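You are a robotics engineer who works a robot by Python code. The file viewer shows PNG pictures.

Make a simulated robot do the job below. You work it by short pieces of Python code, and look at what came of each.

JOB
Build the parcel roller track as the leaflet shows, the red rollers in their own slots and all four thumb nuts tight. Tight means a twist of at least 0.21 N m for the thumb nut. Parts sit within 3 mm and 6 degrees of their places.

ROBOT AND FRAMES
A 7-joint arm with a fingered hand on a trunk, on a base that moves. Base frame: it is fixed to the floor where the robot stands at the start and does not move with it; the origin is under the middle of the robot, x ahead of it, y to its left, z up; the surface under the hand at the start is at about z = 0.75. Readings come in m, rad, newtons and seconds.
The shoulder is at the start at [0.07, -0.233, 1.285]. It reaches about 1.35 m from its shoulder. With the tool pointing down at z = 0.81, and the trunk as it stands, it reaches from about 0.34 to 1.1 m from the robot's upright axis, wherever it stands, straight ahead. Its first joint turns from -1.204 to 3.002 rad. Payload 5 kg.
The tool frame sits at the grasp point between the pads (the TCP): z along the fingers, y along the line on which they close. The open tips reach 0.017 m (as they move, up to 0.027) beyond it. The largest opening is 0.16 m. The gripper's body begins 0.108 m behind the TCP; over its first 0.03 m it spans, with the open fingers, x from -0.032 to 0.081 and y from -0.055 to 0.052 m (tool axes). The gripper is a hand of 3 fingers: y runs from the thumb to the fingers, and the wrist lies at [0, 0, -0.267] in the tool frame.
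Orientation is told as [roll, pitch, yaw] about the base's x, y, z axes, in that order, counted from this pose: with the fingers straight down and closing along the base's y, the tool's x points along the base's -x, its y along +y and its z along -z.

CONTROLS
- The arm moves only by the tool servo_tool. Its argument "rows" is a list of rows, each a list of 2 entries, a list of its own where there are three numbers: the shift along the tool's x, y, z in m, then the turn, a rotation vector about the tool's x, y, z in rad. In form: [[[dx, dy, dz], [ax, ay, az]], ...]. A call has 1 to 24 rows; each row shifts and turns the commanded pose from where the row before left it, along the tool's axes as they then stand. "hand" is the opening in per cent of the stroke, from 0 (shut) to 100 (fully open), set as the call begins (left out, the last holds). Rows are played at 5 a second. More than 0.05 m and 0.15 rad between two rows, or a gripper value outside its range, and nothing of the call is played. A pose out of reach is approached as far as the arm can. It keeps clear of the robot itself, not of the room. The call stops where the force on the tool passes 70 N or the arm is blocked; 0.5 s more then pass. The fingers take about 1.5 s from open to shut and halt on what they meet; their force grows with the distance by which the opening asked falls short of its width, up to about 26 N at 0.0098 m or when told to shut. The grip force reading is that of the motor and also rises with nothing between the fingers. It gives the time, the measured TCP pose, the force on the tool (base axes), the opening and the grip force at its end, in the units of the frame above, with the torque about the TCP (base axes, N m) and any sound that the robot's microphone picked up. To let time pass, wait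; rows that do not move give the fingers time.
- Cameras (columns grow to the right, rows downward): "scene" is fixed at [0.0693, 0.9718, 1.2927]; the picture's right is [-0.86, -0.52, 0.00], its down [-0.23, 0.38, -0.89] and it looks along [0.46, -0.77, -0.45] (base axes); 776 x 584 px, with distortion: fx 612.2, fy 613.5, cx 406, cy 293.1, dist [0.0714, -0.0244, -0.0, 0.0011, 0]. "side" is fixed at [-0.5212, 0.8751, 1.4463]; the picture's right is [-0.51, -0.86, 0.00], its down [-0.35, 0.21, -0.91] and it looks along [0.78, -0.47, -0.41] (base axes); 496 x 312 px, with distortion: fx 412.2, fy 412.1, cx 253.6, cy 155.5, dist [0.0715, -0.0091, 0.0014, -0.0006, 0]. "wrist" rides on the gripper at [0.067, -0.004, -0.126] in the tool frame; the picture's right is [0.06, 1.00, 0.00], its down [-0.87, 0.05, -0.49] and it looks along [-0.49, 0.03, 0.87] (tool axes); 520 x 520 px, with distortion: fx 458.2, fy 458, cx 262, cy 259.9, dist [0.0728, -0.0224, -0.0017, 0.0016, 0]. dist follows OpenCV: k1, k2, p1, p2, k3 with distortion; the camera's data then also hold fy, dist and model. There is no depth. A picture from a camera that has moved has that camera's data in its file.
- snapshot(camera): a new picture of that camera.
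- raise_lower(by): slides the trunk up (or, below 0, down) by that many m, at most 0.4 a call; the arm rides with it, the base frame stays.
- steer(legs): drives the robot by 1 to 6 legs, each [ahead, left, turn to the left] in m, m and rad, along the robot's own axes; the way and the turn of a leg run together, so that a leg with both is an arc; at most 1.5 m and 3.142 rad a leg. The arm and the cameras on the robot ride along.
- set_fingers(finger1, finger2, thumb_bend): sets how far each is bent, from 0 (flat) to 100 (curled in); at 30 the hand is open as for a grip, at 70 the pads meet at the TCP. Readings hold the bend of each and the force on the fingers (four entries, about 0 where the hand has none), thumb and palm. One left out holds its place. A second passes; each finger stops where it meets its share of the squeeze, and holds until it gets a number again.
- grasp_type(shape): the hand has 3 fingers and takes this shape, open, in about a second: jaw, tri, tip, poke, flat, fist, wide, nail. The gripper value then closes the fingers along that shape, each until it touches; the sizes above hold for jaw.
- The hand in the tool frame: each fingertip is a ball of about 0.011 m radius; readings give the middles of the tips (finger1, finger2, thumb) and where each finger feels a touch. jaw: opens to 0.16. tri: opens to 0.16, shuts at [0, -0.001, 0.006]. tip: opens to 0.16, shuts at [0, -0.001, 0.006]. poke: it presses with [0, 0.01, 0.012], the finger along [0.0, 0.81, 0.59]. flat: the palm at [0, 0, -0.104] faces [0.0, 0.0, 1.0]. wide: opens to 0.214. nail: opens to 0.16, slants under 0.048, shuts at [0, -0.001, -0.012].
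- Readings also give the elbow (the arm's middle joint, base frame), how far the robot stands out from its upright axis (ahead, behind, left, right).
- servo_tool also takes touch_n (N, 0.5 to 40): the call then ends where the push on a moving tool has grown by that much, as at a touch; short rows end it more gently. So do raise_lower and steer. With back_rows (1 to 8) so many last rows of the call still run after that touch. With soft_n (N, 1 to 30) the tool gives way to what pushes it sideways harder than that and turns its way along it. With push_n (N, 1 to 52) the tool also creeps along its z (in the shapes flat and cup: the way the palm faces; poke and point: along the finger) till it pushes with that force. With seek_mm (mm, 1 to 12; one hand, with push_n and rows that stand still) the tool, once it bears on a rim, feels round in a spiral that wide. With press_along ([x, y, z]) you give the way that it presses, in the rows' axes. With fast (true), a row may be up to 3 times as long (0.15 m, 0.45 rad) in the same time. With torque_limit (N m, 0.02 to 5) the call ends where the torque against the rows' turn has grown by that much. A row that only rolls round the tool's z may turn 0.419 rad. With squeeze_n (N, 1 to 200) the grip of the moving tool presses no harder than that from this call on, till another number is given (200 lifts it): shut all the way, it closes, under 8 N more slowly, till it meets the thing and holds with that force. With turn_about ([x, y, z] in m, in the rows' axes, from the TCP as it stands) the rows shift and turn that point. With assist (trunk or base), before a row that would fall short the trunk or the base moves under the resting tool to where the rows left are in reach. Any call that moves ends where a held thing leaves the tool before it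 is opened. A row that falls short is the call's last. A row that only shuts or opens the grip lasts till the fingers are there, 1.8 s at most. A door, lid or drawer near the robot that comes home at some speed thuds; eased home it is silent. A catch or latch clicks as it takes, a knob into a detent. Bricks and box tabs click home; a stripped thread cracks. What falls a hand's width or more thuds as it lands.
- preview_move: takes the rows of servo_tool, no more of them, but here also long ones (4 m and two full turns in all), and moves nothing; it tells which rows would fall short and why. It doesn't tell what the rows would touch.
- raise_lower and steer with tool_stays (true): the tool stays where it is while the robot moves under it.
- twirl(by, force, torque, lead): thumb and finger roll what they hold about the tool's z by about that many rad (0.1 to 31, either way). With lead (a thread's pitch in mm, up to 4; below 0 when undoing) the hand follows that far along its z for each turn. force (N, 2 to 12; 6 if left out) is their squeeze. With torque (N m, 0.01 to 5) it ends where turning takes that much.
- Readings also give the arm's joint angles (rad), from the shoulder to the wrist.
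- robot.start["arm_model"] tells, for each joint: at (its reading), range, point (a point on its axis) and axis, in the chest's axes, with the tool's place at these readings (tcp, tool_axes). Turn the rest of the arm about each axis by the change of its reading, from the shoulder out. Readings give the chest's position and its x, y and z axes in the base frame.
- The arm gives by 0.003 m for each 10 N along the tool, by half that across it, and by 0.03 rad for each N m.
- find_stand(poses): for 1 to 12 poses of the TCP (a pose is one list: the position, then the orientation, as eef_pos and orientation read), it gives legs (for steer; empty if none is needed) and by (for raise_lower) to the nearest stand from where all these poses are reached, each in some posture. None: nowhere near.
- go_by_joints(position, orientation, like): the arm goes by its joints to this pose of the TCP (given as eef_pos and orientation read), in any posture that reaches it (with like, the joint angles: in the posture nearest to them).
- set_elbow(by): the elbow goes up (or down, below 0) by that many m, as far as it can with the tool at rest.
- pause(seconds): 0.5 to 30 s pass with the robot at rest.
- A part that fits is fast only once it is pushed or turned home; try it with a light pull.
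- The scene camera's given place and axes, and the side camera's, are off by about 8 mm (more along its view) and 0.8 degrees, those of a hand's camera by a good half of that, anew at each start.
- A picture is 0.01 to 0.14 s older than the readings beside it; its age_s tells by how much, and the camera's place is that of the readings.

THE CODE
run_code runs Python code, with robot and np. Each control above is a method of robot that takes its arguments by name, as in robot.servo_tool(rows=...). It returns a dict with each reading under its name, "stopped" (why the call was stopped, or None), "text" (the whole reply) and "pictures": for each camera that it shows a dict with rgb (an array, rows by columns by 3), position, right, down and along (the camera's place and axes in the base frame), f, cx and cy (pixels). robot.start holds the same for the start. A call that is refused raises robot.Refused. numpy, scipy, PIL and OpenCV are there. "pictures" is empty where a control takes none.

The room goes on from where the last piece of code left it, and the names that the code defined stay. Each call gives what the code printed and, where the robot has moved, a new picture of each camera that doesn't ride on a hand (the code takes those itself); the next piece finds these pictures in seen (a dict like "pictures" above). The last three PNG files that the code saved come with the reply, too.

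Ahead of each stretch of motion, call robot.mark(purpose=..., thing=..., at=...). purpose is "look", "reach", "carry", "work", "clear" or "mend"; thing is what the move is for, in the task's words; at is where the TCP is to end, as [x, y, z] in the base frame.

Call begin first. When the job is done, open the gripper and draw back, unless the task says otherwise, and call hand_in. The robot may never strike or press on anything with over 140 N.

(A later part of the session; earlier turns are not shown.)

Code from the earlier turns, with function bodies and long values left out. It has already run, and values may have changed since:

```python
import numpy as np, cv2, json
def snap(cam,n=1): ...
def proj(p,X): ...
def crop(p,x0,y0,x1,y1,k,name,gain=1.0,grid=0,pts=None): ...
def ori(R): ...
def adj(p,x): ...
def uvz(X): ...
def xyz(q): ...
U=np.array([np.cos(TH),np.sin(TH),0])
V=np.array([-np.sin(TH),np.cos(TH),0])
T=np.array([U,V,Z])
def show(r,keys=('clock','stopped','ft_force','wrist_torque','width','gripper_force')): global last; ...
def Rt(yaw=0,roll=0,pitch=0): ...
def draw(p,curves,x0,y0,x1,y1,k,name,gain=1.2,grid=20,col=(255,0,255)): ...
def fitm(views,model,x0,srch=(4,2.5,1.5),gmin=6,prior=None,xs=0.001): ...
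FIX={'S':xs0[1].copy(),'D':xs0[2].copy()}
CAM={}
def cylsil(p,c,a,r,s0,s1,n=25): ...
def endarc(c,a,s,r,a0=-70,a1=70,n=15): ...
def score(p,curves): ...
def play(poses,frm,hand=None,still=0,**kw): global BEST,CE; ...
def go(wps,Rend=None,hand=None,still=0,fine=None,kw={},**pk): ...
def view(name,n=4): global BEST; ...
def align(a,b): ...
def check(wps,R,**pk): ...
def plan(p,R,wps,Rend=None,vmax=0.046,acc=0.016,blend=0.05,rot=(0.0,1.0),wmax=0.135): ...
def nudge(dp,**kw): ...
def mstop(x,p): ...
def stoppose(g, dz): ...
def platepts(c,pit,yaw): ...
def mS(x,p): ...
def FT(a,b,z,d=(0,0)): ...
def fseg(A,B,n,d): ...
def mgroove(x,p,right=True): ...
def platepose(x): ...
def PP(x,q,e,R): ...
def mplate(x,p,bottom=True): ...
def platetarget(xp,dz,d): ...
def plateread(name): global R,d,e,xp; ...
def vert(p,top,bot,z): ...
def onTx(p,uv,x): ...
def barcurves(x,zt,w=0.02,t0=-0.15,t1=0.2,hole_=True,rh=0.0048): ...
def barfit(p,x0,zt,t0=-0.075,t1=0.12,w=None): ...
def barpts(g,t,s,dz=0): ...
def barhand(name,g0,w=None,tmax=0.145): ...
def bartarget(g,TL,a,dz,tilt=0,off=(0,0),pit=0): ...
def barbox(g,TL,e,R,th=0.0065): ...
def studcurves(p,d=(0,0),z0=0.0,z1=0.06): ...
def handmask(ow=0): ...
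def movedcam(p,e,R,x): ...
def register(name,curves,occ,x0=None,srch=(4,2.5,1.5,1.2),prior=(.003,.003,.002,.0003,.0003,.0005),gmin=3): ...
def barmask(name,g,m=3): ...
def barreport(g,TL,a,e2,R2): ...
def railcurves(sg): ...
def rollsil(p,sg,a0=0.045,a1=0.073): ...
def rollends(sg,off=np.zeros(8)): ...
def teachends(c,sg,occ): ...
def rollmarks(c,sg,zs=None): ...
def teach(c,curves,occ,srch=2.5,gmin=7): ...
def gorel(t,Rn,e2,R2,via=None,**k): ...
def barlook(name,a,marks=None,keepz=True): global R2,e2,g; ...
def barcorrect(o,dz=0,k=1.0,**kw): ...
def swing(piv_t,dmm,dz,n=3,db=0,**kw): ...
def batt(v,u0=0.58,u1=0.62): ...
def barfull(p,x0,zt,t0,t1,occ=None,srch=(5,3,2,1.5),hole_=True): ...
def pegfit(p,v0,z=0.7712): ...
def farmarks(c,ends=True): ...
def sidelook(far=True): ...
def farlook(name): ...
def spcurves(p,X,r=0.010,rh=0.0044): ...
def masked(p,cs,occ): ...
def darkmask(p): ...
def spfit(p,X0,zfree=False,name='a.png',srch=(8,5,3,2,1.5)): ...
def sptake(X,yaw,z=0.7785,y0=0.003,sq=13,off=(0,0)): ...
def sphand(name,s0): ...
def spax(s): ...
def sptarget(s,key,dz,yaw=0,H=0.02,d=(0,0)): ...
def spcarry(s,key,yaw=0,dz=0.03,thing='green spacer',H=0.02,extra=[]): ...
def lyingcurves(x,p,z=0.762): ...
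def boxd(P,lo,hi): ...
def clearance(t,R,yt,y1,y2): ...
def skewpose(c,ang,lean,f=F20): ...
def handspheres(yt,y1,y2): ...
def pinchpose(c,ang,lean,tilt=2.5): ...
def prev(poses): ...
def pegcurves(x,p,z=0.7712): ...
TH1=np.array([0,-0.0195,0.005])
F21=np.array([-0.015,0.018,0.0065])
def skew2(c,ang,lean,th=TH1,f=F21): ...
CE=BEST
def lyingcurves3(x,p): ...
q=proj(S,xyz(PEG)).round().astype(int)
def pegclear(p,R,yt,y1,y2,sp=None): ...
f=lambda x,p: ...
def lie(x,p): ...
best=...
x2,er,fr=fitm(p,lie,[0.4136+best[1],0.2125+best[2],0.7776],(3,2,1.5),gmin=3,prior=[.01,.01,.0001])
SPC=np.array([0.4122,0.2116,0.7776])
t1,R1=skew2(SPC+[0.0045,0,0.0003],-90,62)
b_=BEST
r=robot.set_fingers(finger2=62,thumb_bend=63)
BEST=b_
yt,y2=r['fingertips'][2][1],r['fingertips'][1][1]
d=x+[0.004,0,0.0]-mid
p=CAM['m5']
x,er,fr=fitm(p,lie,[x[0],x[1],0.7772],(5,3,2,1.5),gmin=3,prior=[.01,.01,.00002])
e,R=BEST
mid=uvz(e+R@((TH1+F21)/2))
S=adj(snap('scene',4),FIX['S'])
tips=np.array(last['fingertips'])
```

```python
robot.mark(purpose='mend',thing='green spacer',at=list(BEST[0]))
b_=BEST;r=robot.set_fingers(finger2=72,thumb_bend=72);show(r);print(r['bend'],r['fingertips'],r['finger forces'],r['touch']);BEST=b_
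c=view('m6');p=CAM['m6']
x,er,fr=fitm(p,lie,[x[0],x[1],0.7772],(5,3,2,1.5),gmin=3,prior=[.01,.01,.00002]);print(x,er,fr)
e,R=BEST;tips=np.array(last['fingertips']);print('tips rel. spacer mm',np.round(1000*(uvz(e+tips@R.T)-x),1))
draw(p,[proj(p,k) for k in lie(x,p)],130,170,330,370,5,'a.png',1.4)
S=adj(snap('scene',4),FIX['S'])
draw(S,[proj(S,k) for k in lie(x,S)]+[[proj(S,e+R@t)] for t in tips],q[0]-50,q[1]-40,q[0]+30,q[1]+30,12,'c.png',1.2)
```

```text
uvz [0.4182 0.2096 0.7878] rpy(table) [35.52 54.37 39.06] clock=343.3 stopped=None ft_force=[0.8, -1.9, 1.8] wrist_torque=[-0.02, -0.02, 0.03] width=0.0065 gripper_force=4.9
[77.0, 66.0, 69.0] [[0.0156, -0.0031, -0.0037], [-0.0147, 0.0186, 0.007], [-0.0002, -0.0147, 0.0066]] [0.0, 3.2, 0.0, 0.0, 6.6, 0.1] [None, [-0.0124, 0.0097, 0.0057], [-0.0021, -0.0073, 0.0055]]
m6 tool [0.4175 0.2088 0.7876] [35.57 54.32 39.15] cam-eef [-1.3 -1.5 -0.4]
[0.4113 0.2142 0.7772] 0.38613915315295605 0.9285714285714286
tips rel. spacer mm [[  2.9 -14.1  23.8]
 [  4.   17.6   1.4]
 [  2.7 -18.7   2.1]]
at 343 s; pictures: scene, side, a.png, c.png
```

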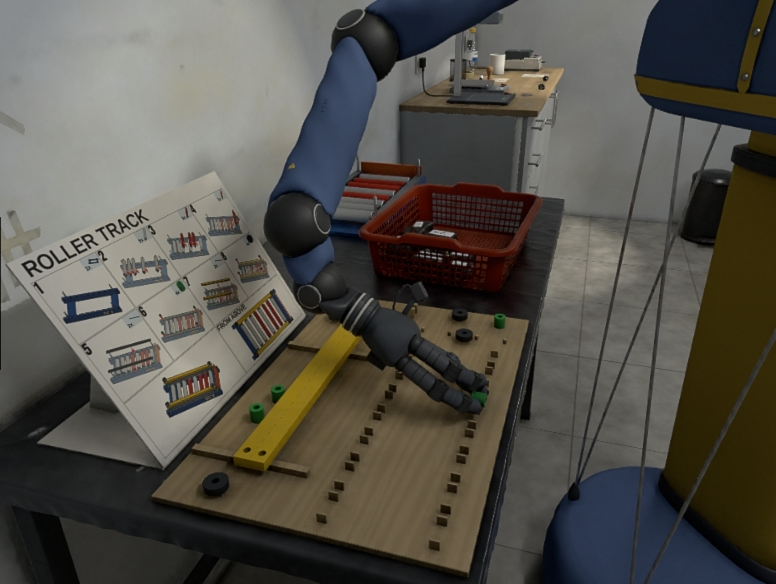

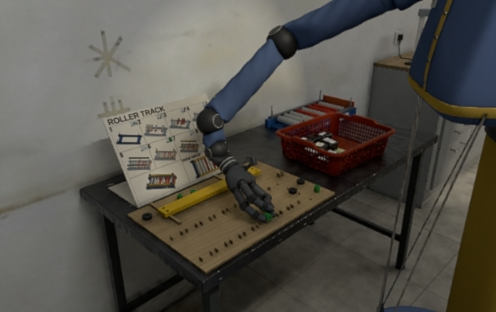

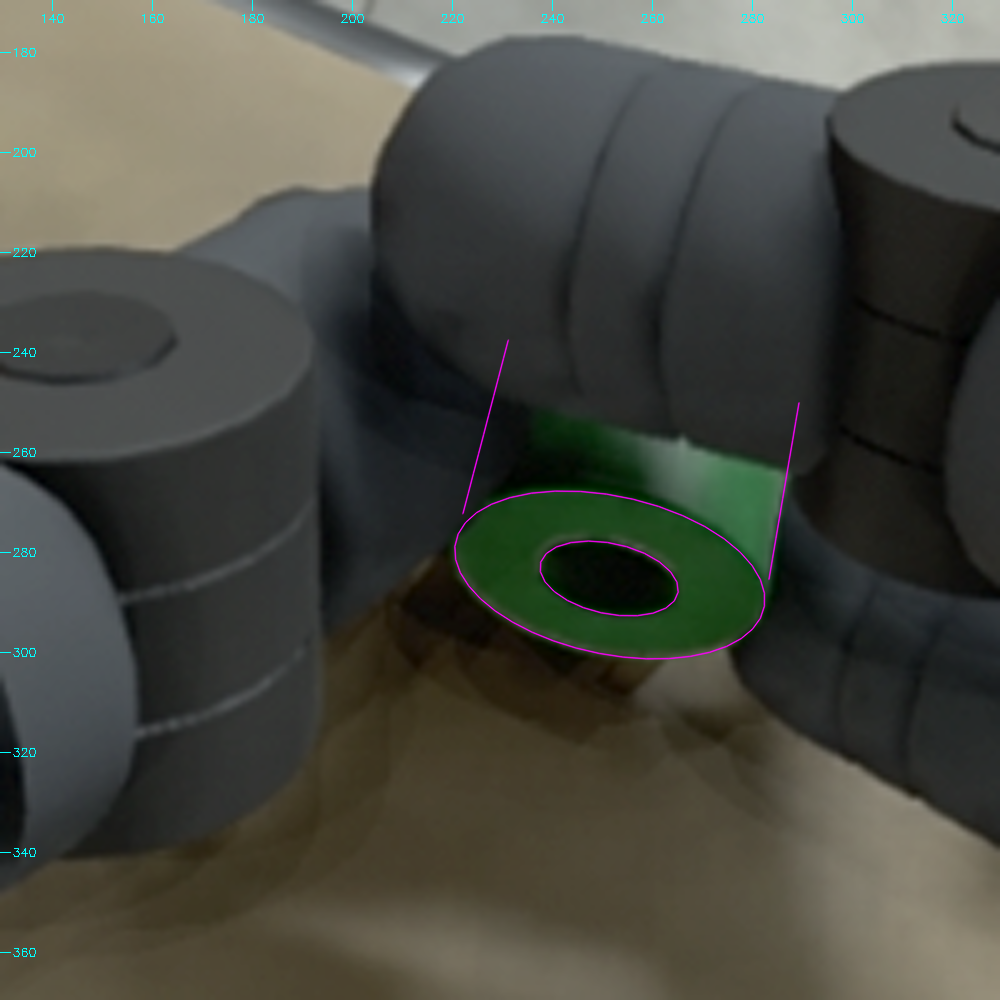

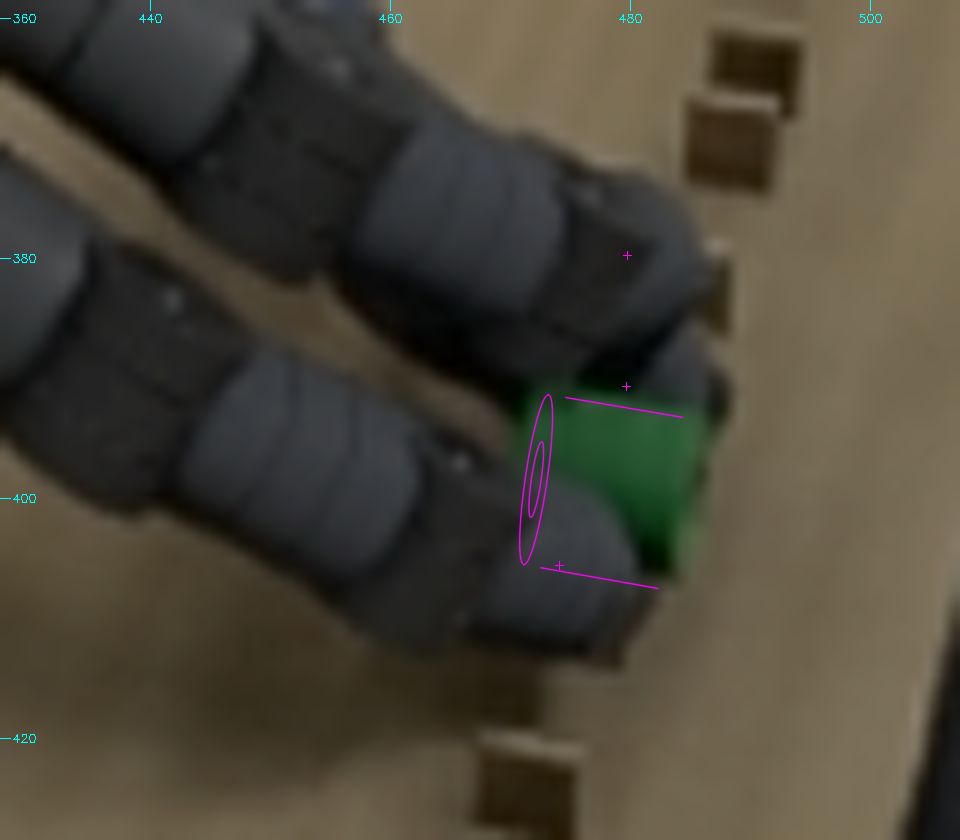

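```python
e,R=BEST;sp_t=R.T@(xyz([0.4116,0.2135,0.7775])-e);ax_t=R.T@U;print(sp_t,ax_t)
t2,R2=skew2([0.485,0.2124,0.775],-90,-18,th=tips[2],f=tips[1])
print(t2,np.degrees(ori(T@R2)),'spacer',uvz(xyz(t2)+R2@sp_t),uvz(R2@ax_t))
for lean in(-18,-24,-28):
    t_,R_=skew2([0.485,0.2124,0.7735],-90,lean,th=tips[2],f=tips[1]);print(lean,pegclear(xyz(t_),R_,-0.0147,None,0.0186),uvz(xyz(t_)+R_@sp_t),uvz(R_@ax_t));prev([(uvz(e)+[0,0,0.03],R),(t_+[0,0,0.02],R_),(t_,R_)])
robot.mark(purpose='mend',thing='green spacer',at=list(xyz(t2)))
go([uvz(e)+[0,0,0.012]],None,fine=True,acc=0.005)
print(last['fingertips'],last['touch'])
c=view('m7');p=CAM['m7'];e,R=BEST
x,er,fr=fitm(p,lie,uvz(e+R@sp_t),(5,3,2,1.5),gmin=3,prior=[.01,.01,.0002]);print(x,er,fr,R.T@(xyz(x)-e))
draw(p,[proj(p,k) for k in lie(x,p)],130,170,330,370,5,'a.png',1.4)
S=adj(snap('scene',4),FIX['S'])
draw(S,[proj(S,k) for k in lie(x,S)],q[0]-50,q[1]-40,q[0]+30,q[1]+30,12,'c.png',1.2)
```

```text
[-0.0072  0.0018  0.0102] [-0.4523 -0.1472 -0.8797]
[0.4772 0.2076 0.7795] [ -6.8218 -16.7086  24.6329] spacer [0.4859 0.2122 0.7718] [0.1783 0.0359 0.9833]
-18 {'pegs': (np.float64(22.1), 1), 'tray': np.float64(4.9)} [0.4859 0.2122 0.7703] [0.1783 0.0359 0.9833]
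['every row is in reach', 'fingertips at the last pose, as now bent (base frame): [[0.4, 0.308, 0.777], [0.413, 0.343, 0.773], [0.421, 0.308, 0.773]]']
-24 {'pegs': (np.float64(18.5), 1), 'tray': np.float64(4.9)} [0.4862 0.2122 0.7704] [0.0745 0.0359 0.9966]
['every row is in reach', 'fingertips at the last pose, as now bent (base frame): [[0.4, 0.308, 0.775], [0.413, 0.343, 0.773], [0.421, 0.308, 0.773]]']
-28 {'pegs': (np.float64(15.7), 1), 'tray': np.float64(4.4)} [0.4865 0.2122 0.7705] [0.0048 0.0359 0.9993]
['every row is in reach', 'fingertips at the last pose, as now bent (base frame): [[0.4, 0.307, 0.773], [0.413, 0.343, 0.773], [0.421, 0.308, 0.773]]']
uvz [0.4185 0.2098 0.7991] rpy(table) [35.47 54.14 39.17] clock=344.4 stopped=None ft_force=[0.0, -0.1, 0.1] wrist_torque=[0.05, -0.02, 0.0] width=0.0058 gripper_force=6.4
  rows 3 err mm [ 1.   1.  -0.5] deg [ 0.07 -0.18  0.1 ] q [1.115, 0.421, -1.761, 1.356, -1.038, 0.744, 1.248]
  fingers [0.0, 4.9, 0.0, 0.0, 7.2, 0.0] 
[[0.0159, -0.003, -0.0039], [-0.0155, 0.0202, 0.007], [-0.0001, -0.0147, 0.0053]] [None, [-0.0122, 0.0124, 0.0058], [0.0003, -0.0058, 0.0051]]
m7 tool [0.4185 0.2096 0.7984] [35.53 54.19 39.15] cam-eef [-0.1 -0.4 -1.5]
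[0.4119 0.2169 0.7882] 0.38290501632259066 0.9642857142857143 [-0.0079  0.0043  0.0109]
at 344 s; pictures: scene, side, a.png, c.png
```

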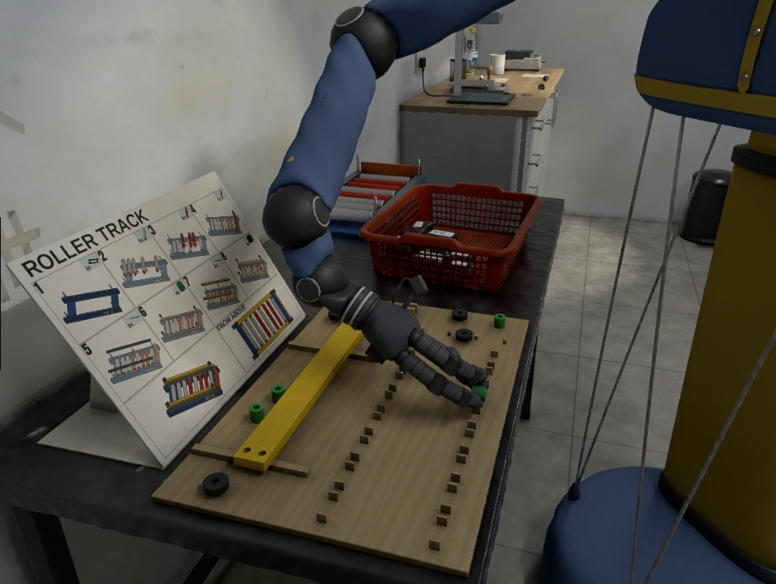

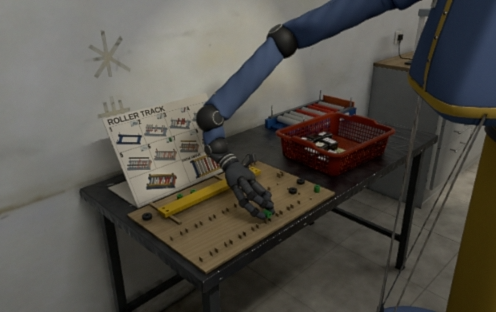

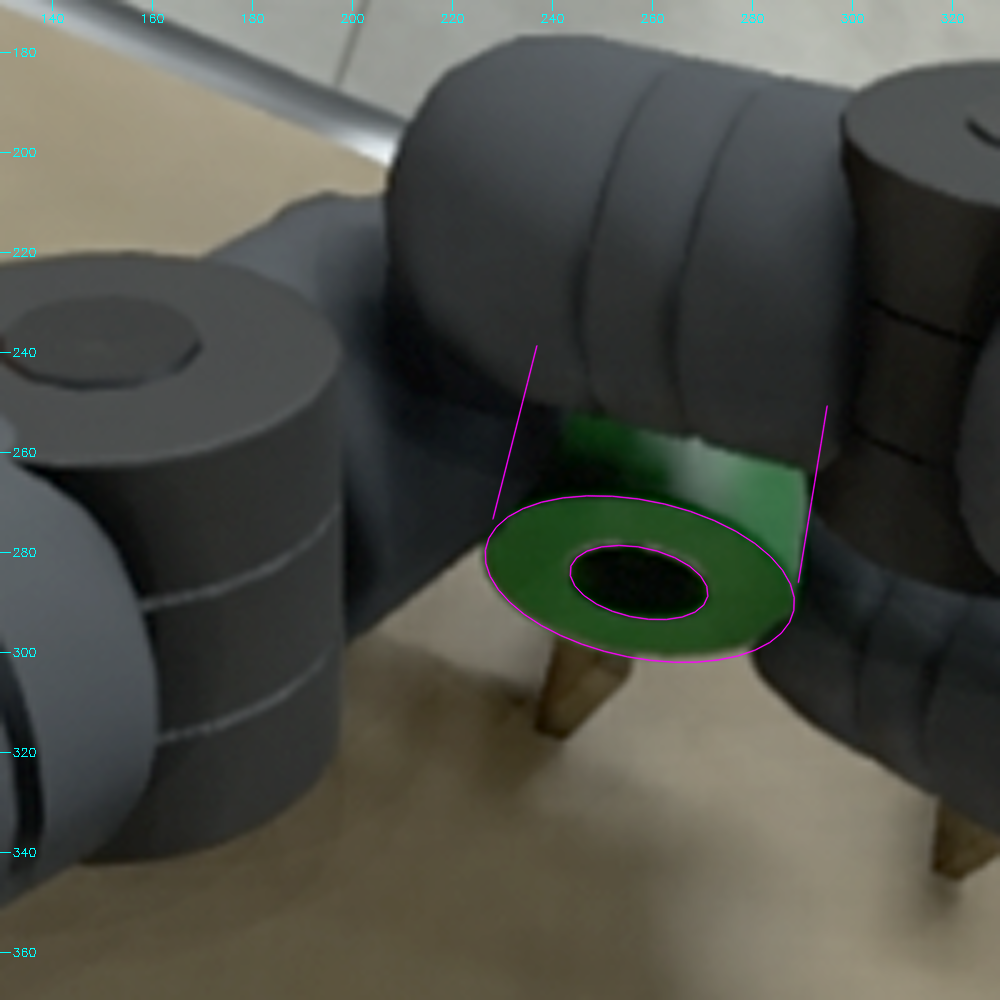

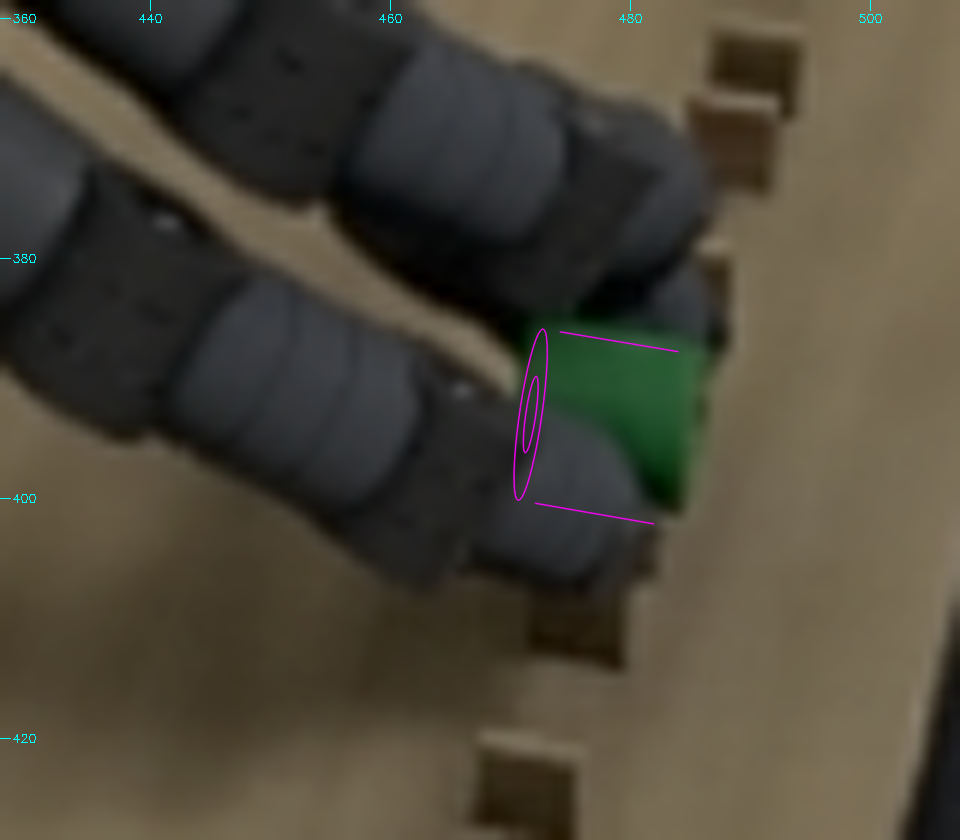

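```python
e,R=BEST;sp_t=R.T@(xyz(x)-e);ax_t=R.T@U;tips=np.array(last['fingertips'])
t2,R2=skew2([0.485,0.2124,0.775],-90,-26,th=tips[2],f=tips[1])
a=R2@ax_t;a2=xyz([uvz(a)[0],0,uvz(a)[2]]);R2=align(a,a2/np.linalg.norm(a2))@R2
t2=uvz(xyz([0.482,0.2124,0.769])-R2@sp_t);print(t2,uvz(R2@ax_t),uvz(xyz(t2)+tips@R2.T))
robot.mark(purpose='mend',thing='green spacer',at=list(xyz(t2)))
b=uvz(e);wps=[b+[0.004,0,0.014],t2+[-0.005,0,0.026],t2+[0,0,0.007]];pk=dict(acc=0.008,blend=0.015,rot=(0.08,0.88),wmax=0.11)
ps=plan(*CE,[xyz(w) for w in wps],R2,**pk)
print([(uvz(P_+R_@sp_t)[[0,2]].round(3).tolist(),float(pegclear(P_,R_,-0.0147,None,0.02)['pegs'][0])) for P_,R_ in ps])
if check(wps,R2,**pk):
    go(wps,R2,fine=False,**pk)
    print(last['fingertips'],last['touch'])
    c=view('m8');p=CAM['m8'];e,R=BEST
    def spc(c,a,p):
        a=a/np.linalg.norm(a);b1=np.cross(a,V);b1/=np.linalg.norm(b1);b2=np.cross(a,b1);t=np.linspace(0,2*np.pi,40)[:,None]
        return [c+a*h+r_*(b1*np.cos(t)+b2*np.sin(t)) for h,r_ in((0.01,0.01),(0.01,0.00447),(-0.01,0.01))]
    cs=spc(e+R@sp_t,R@ax_t,p);print(uvz(e+R@sp_t),uvz(R@ax_t))
    draw(p,[proj(p,k) for k in cs],130,170,330,370,5,'a.png',1.4)
    S=adj(snap('scene',4),FIX['S']);q=proj(S,e).round().astype(int)
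    draw(S,[proj(S,k) for k in cs],q[0]-40,q[1]-35,q[0]+40,q[1]+35,12,'c.png',1.2)
```

```text
[0.4724 0.2047 0.776 ] [0.0411 0.     0.9992] [[0.4589 0.1954 0.7732]
 [0.4804 0.2298 0.7735]
 [0.4804 0.1916 0.7732]]
[([0.414, 0.794], 15.4), ([0.416, 0.796], 17.2), ([0.418, 0.797], 19.0), ([0.422, 0.798], 20.7), ([0.426, 0.798], 22.3), ([0.432, 0.798], 24.0), ([0.436, 0.797], 25.7), ([0.441, 0.796], 27.7), ([0.445, 0.795], 30.0), ([0.45, 0.795], 32.6), ([0.454, 0.794], 34.7), ([0.459, 0.794], 34.0), ([0.463, 0.794], 33.2), ([0.467, 0.793], 31.9), ([0.471, 0.791], 29.0), ([0.475, 0.789], 26.4), ([0.477, 0.787], 24.3), ([0.479, 0.785], 22.6), ([0.481, 0.78], 19.9), ([0.482, 0.776], 17.8)]
preview: every row is in reach
uvz [0.473  0.2031 0.7827] rpy(table) [ -8.37 -24.92  26.11] clock=348.8 stopped=None ft_force=[-0.9, 0.1, 0.2] wrist_torque=[0.03, -0.02, 0.0] width=0.0055 gripper_force=6.1
  rows 20 err mm [ 0.6 -1.7 -0.3] deg [ 0.07 -0.03  0.  ] q [1.463, -0.016, -2.26, 1.838, -1.314, -0.572, 2.231]
  fingers [0.0, 4.8, 0.1, 0.0, 7.2, 0.1] 
[[0.0159, -0.003, -0.0039], [-0.0155, 0.0202, 0.007], [0.0002, -0.0132, 0.0055]] [None, [-0.0113, 0.0123, 0.0058], [0.0001, -0.0051, 0.0049]]
m8 tool [0.4724 0.2028 0.782 ] [ -8.41 -24.85  26.09] cam-eef [-1.1 -0.5 -1.5]
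[0.482  0.2105 0.775 ] [0.0414 0.0001 0.9991]
at 349 s; pictures: scene, side, a.png, c.png
```

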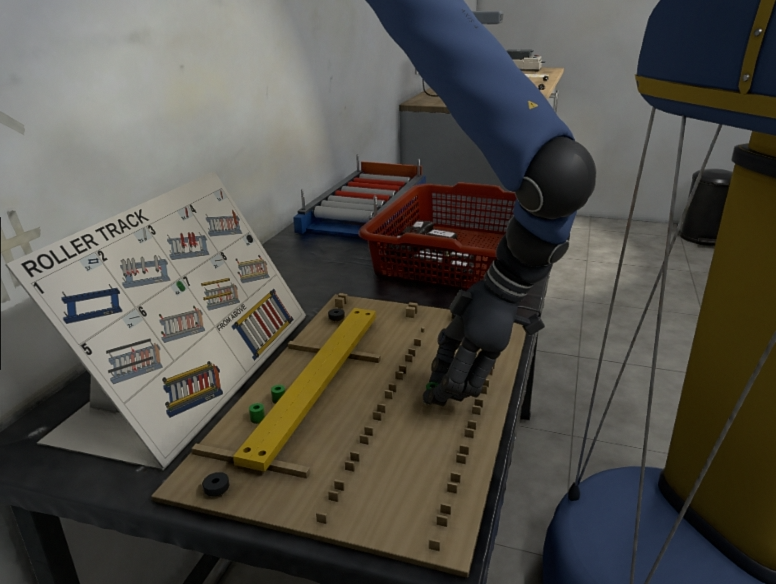

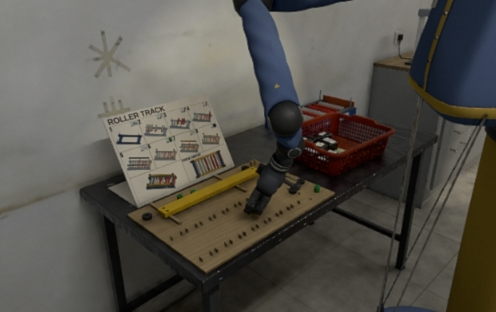

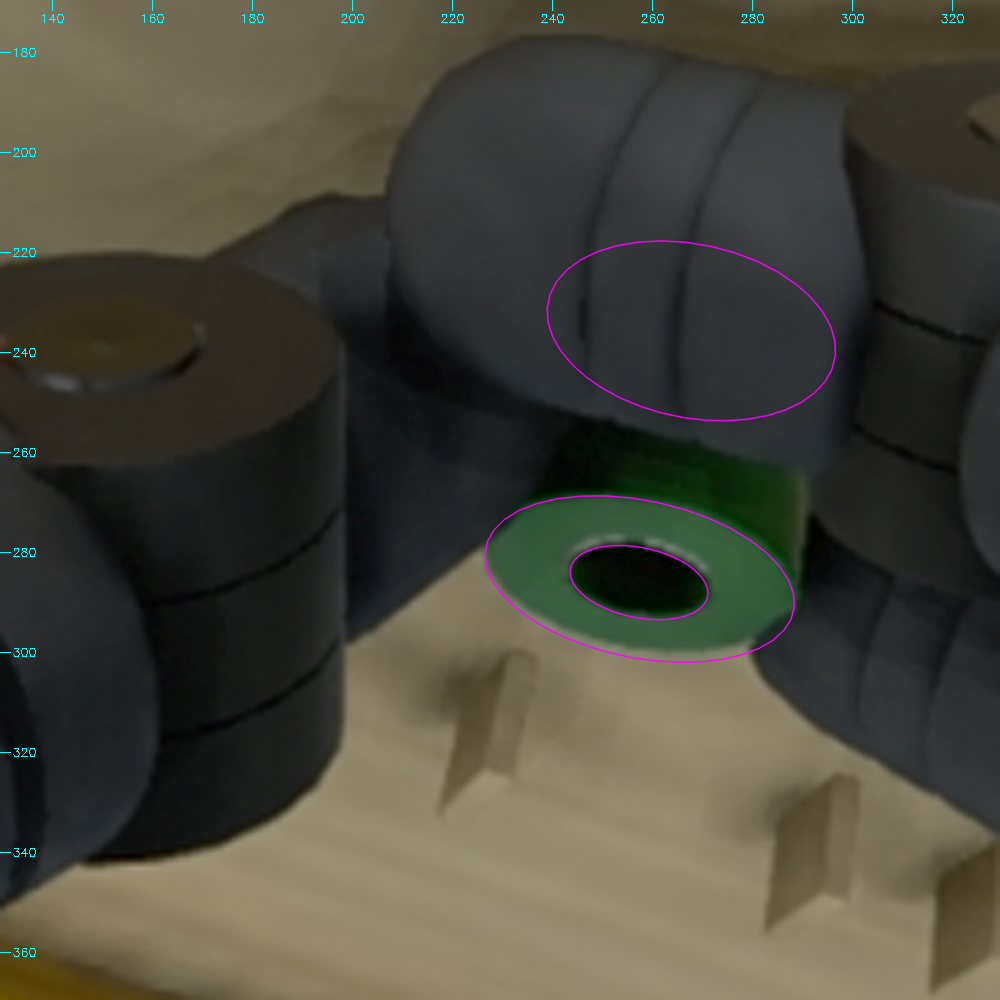

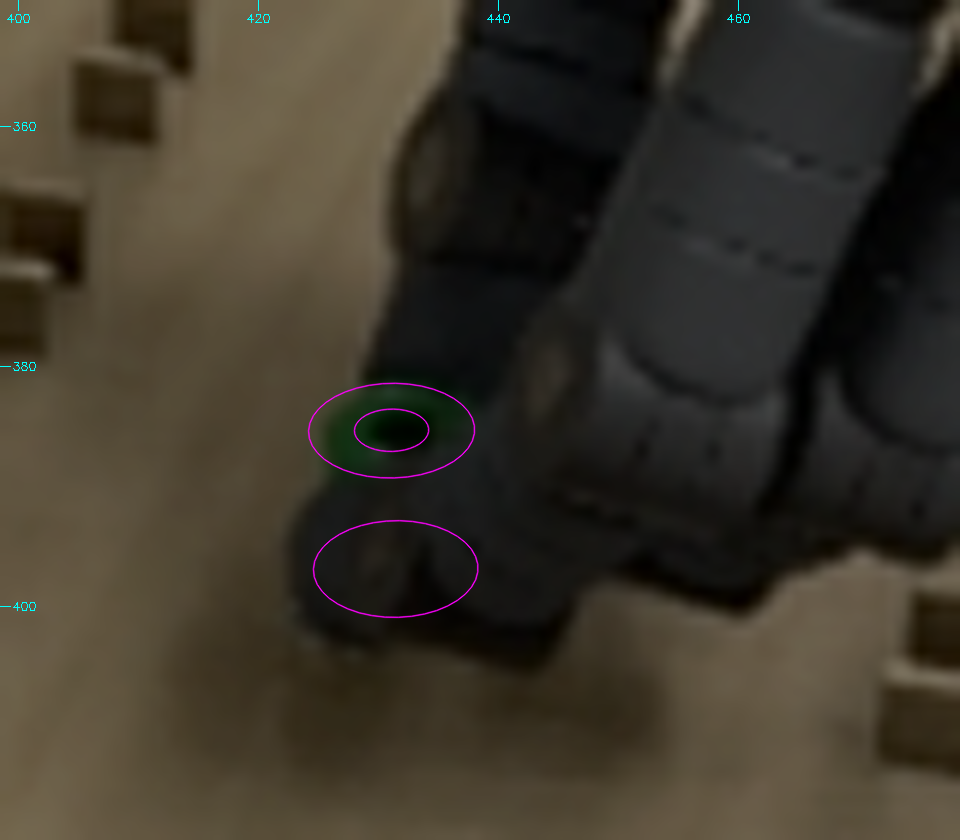

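```python
b=uvz(BEST[0]);robot.mark(purpose='mend',thing='green spacer',at=list(xyz(b-[0,0,0.006])))
go([b-[0,0,0.0058]],None,fine=True,acc=0.003,still=2)
print(last['touch'],last['fingertips'])
c=view('m9');p=CAM['m9'];e,R=BEST
cs=spc(e+R@sp_t,R@ax_t,p);print(uvz(e+R@sp_t),uvz(R@ax_t))
draw(p,[proj(p,k) for k in cs],130,170,330,370,5,'a.png',1.4)
S=adj(snap('scene',4),FIX['S'])
draw(S,[proj(S,k) for k in cs],q[0]-40,q[1]-35,q[0]+40,q[1]+35,12,'c.png',1.4)
```

```text
uvz [0.4726 0.2029 0.7767] rpy(table) [ -8.48 -24.92  26.11] clock=349.8 stopped=None ft_force=[0.0, -0.2, -0.3] wrist_torque=[0.0, 0.02, -0.02] width=0.0055 gripper_force=6.3
  rows 5 err mm [0.2 0.1 0.5] deg [-0.02 -0.09 -0.01] q [1.456, -0.016, -2.264, 1.829, -1.309, -0.576, 2.224]
  fingers [0.0, 4.8, 0.0, 0.0, 7.2, 0.0] 
[None, [-0.0126, 0.0121, 0.0073], [0.0001, -0.0061, 0.0053]] [[0.0159, -0.003, -0.0039], [-0.0155, 0.0202, 0.007], [0.0002, -0.0132, 0.0055]]
m9 tool [0.4724 0.2039 0.7775] [ -8.51 -24.88  26.13] cam-eef [-0.4  1.9  1.6]
[0.482  0.2116 0.7705] [0.0403 0.0012 0.9992]
at 350 s; pictures: scene, side, a.png, c.png
```

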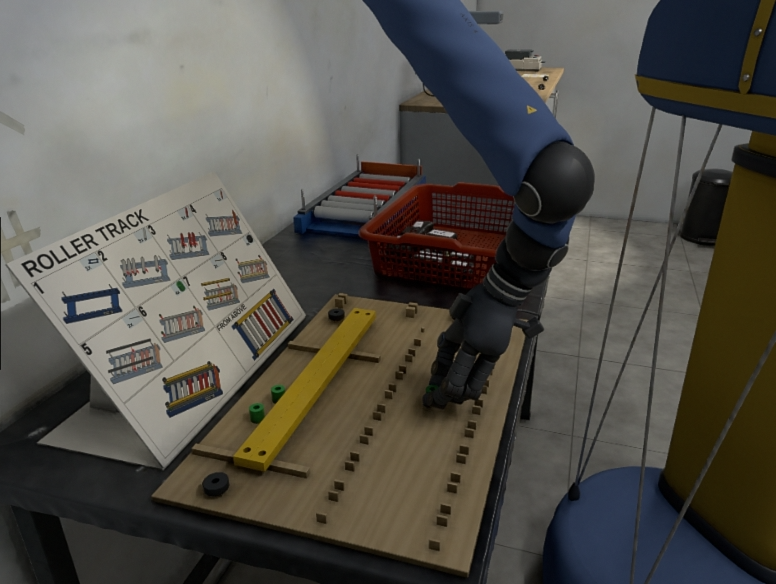

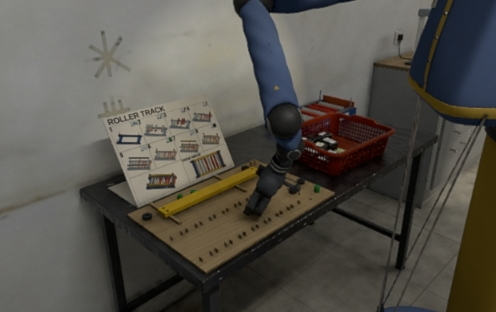

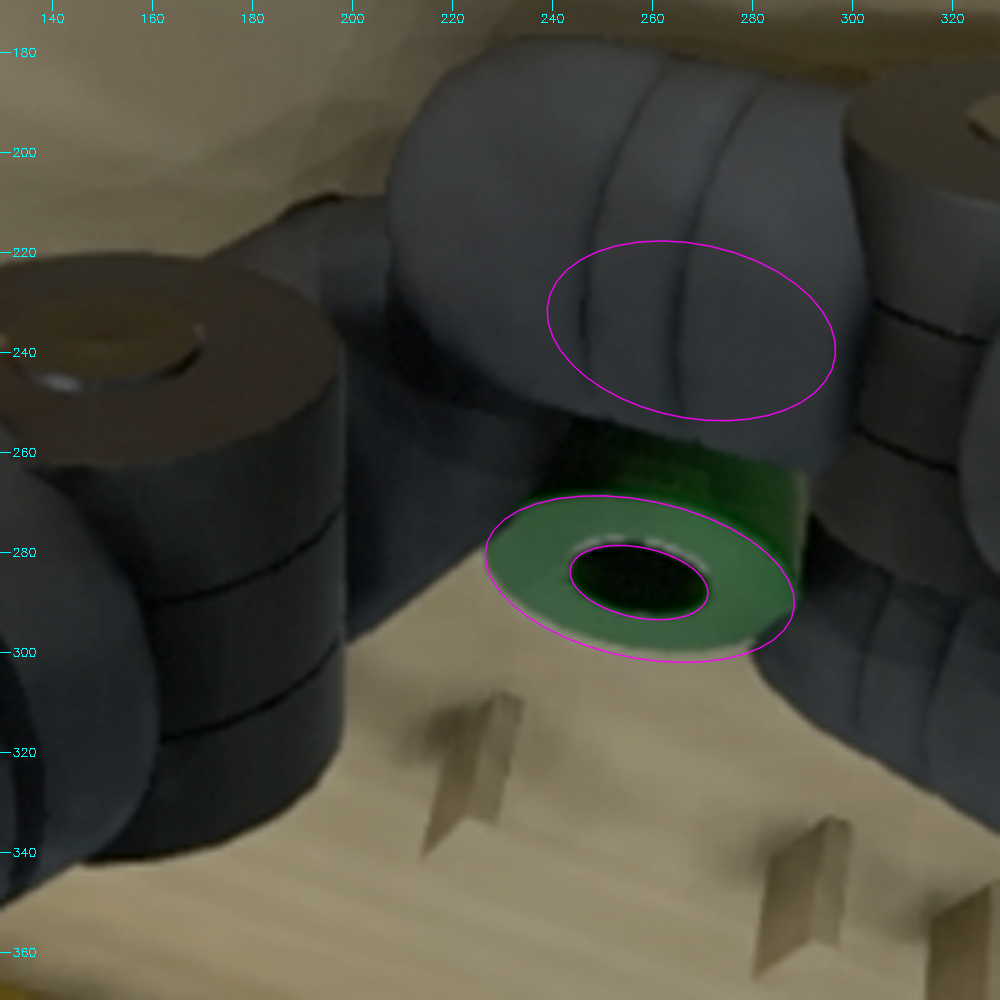

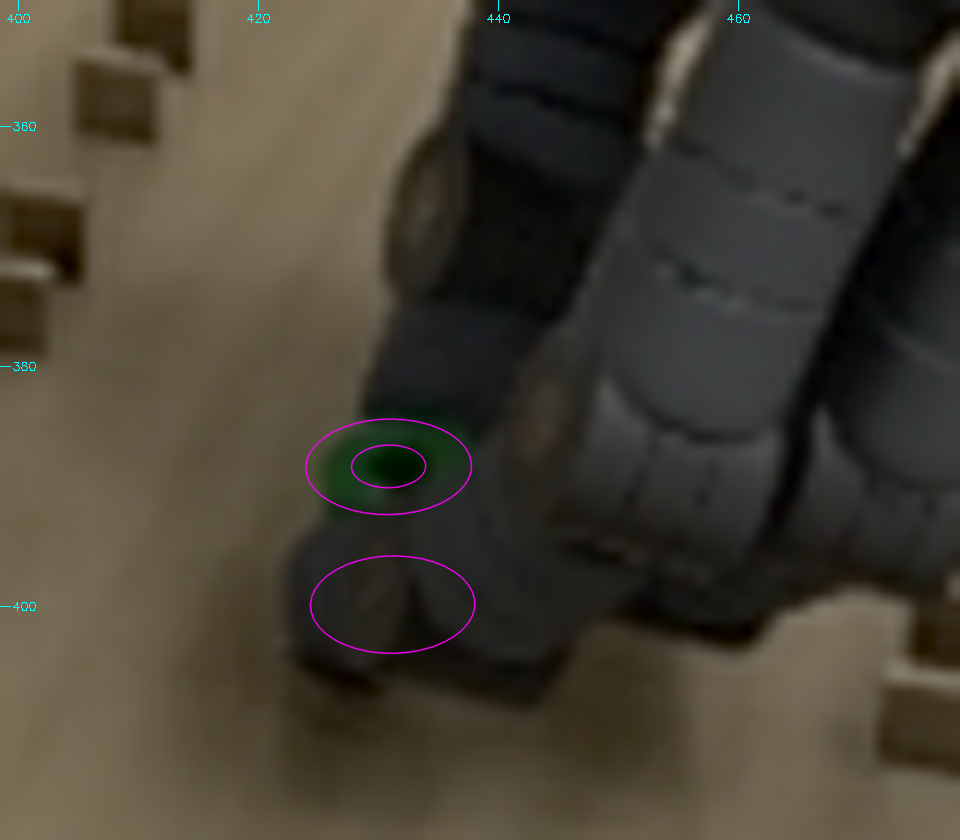

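```python
nudge([0,0,-0.0014],still=2)
print(last['touch'],last['fingertips'])
b_=BEST;r=robot.set_fingers(finger2=60,thumb_bend=62);show(r);print(r['bend'],r['fingertips'],r['finger forces'])
c=view('m10');p=CAM['m10'];e,R=BEST
cs=spc(e+R@sp_t,R@ax_t,p);print(uvz(e+R@sp_t),uvz(R@ax_t))
draw(p,[proj(p,k) for k in cs],130,170,330,370,5,'a.png',1.4)
S=adj(snap('scene',4),FIX['S'])
draw(S,[proj(S,k) for k in cs],q[0]-40,q[1]-35,q[0]+40,q[1]+35,12,'c.png',1.4)
```

```text
uvz [0.4713 0.2051 0.7767] rpy(table) [ -8.59 -24.92  26.22] clock=350.5 stopped=None ft_force=[1.9, -0.3, 2.7] wrist_torque=[-0.03, -0.06, 0.04] width=0.0055 gripper_force=7.3
  rows 3 err mm [-1.1  1.2  0.6] deg [-0.05 -0.07  0.06] q [1.454, -0.019, -2.264, 1.827, -1.311, -0.576, 2.224]
  fingers [0.1, 4.9, 0.0, 0.1, 10.0, 0.0] 
[None, [-0.0122, 0.0116, 0.006], [0.0016, -0.0087, 0.0091]] [[0.0159, -0.003, -0.0039], [-0.0155, 0.0202, 0.007], [0.0002, -0.0132, 0.0055]]
uvz [0.4708 0.2047 0.7757] rpy(table) [ -8.54 -24.92  26.11] clock=351.8 stopped=None ft_force=[-0.2, -0.3, 0.9] wrist_torque=[-0.01, 0.0, 0.04] width=0.0148 gripper_force=0.1
[77.0, 60.0, 63.0] [[0.0149, -0.0037, -0.0042], [-0.0155, 0.0309, 0.0059], [0.0005, -0.0281, 0.0048]] [0.1, 0.0, 0.0, 0.1, 0.0, 0.0]
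m10 tool [0.4707 0.2044 0.7765] [ -8.52 -24.88  26.13] cam-eef [-0.2 -0.7  1.7]
[0.4803 0.212  0.7695] [0.0402 0.0013 0.9992]
at 352 s; pictures: scene, side, a.png, c.png
```

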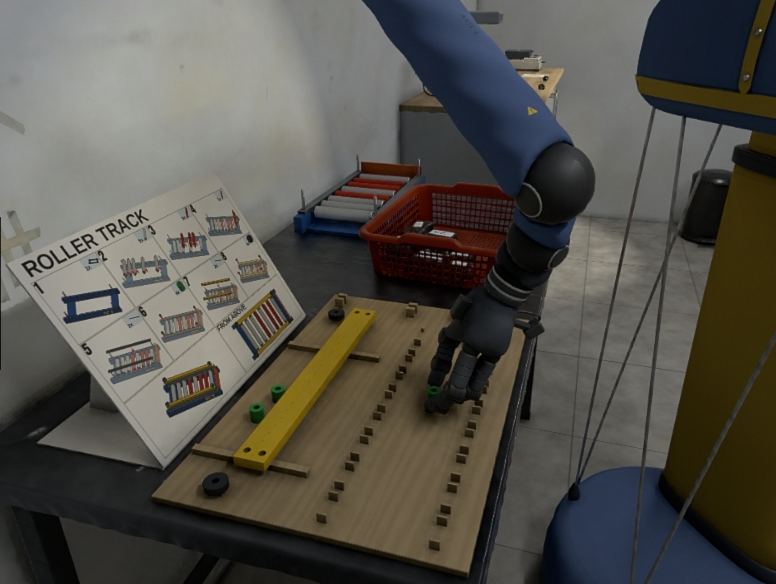

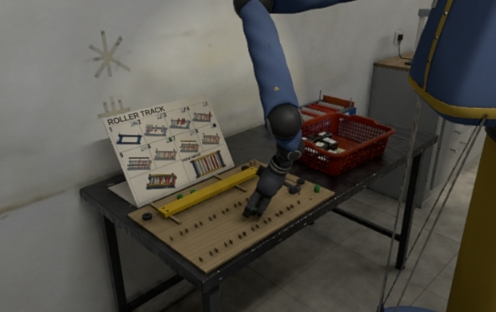

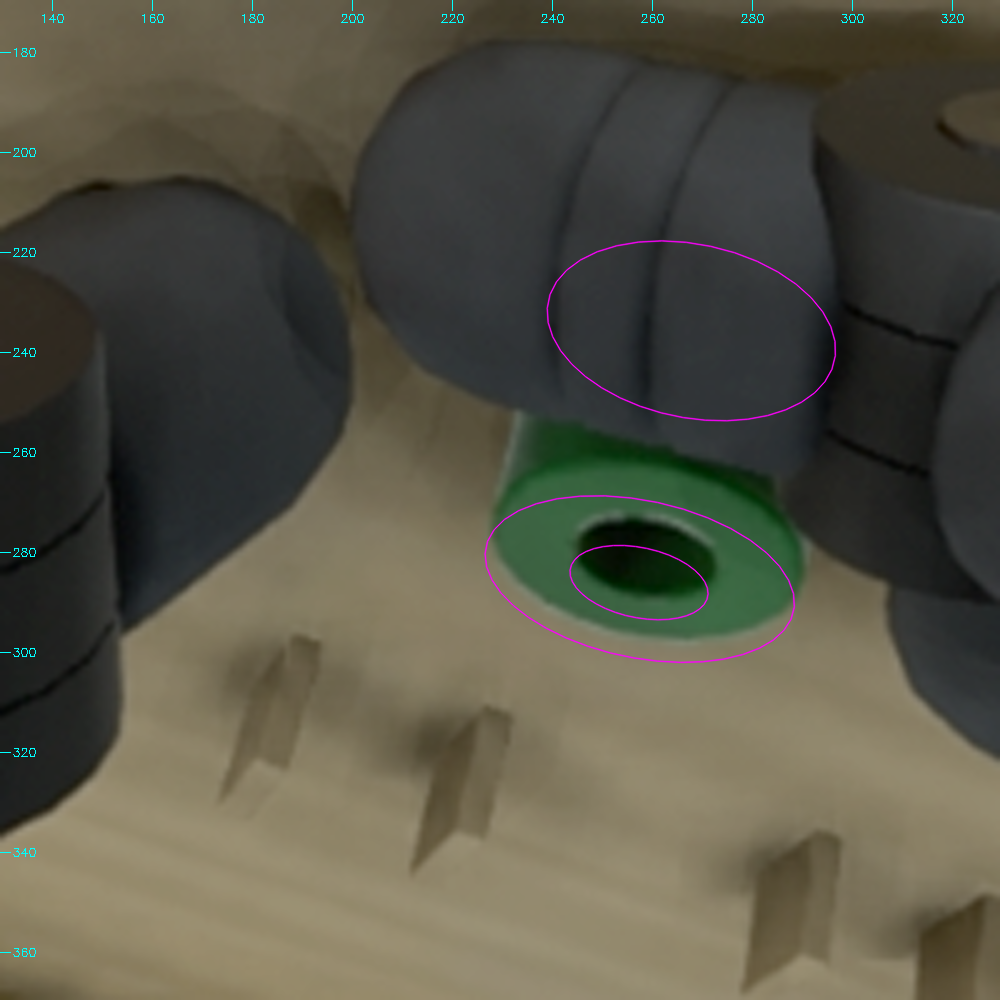

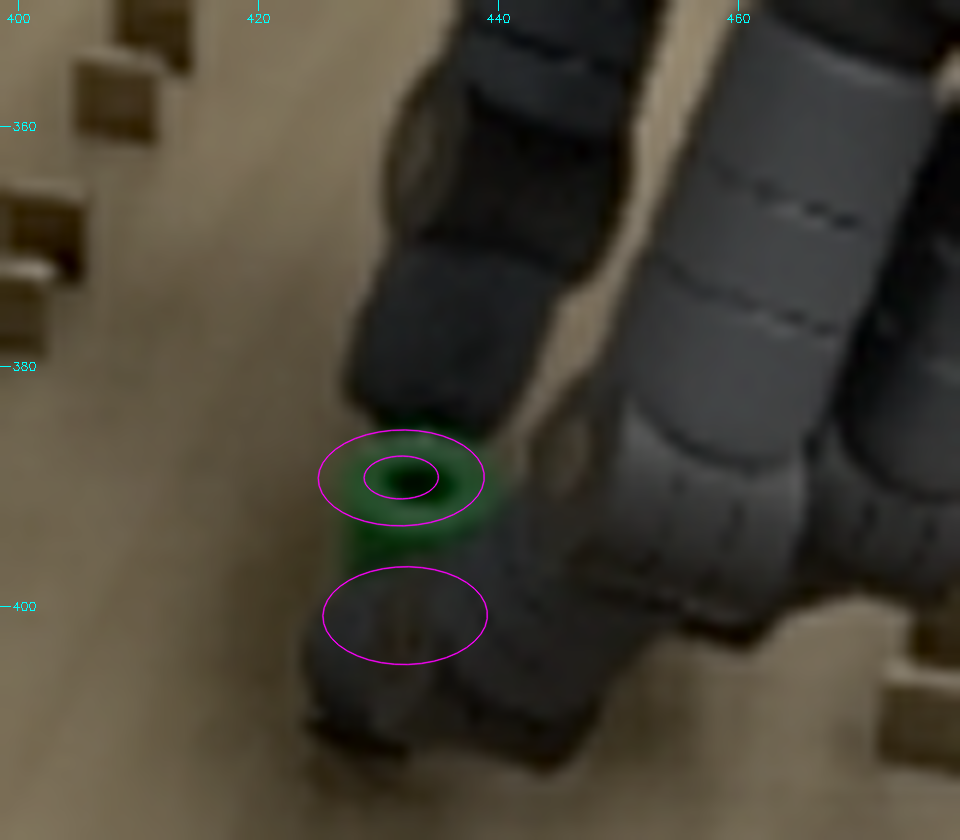

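```python
X3=spfit(CAM['m10'],xyz([0.478,0.2125,0.779]),name='b.png')
R0=Rt(0,0);t=uvz(X3-R0@np.array([0,0.003,0]));b=uvz(BEST[0])
robot.mark(purpose='mend',thing='green spacer',at=list(xyz([t[0],t[1],0.780])))
ps=plan(*CE,[xyz(b+[-0.002,0,0.03]),xyz([t[0],t[1],0.818])],R0,acc=0.01,blend=0.012,rot=(0.45,1.0))
k=next(i for i,(P_,R_) in enumerate(ps) if P_[2]>0.806)+1;print(len(ps),k)
play(ps[:k],CE);play(ps[k:],ps[k-1],hand=22,squeeze_n=5)
print(last['shape'],last['fingertips'])
c=view('m11');X3=spfit(c,X3)
```

```text
spacer [0.4784 0.2114 0.779 ] r [9.79 4.34] 0.32 1.0
10 5
uvz [0.4715 0.2057 0.806 ] rpy(table) [ -2.69 -13.75  13.04] clock=353.2 stopped=None ft_force=[0.1, -0.8, -0.4] wrist_torque=[0.01, -0.01, 0.02] width=0.0147 gripper_force=0.0
  rows 5 err mm [-0.   0.3 -1.5] deg [-3.25 -0.02 13.93] q [1.485, 0.131, -2.142, 1.861, -1.22, -0.415, 2.218]
  fingers [0.0, 0.0, 0.0, 0.1, 0.0, 0.0] 
uvz [0.4788 0.2089 0.8185] rpy(table) [0.23 0.29 0.04] clock=354.6 stopped=None ft_force=[0.8, 0.6, 0.6] wrist_torque=[-0.02, 0.04, -0.01] width=0.0349 gripper_force=0.1
  rows 5 err mm [0.4 0.5 0.5] deg [ 0.26  0.26 14.44] q [1.459, 0.286, -2.039, 1.827, -1.107, -0.23, 2.201]
  fingers [0.0, 0.1, 0.1, 0.0, 0.1, 0.0] 
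tip [[0.0152, 0.0282, 0.0055], [-0.0148, 0.0282, 0.0053], [0.0005, -0.0303, 0.0049]]
m11 tool [0.4788 0.2087 0.818 ] [ 0.22  0.22 -7.09] cam-eef [-0.  -0.4 -1.1]
spacer [0.4784 0.2112 0.779 ] r [9.94 4.5 ] 0.12 1.0
at 355 s; pictures: scene, side, b.png, a.png
```

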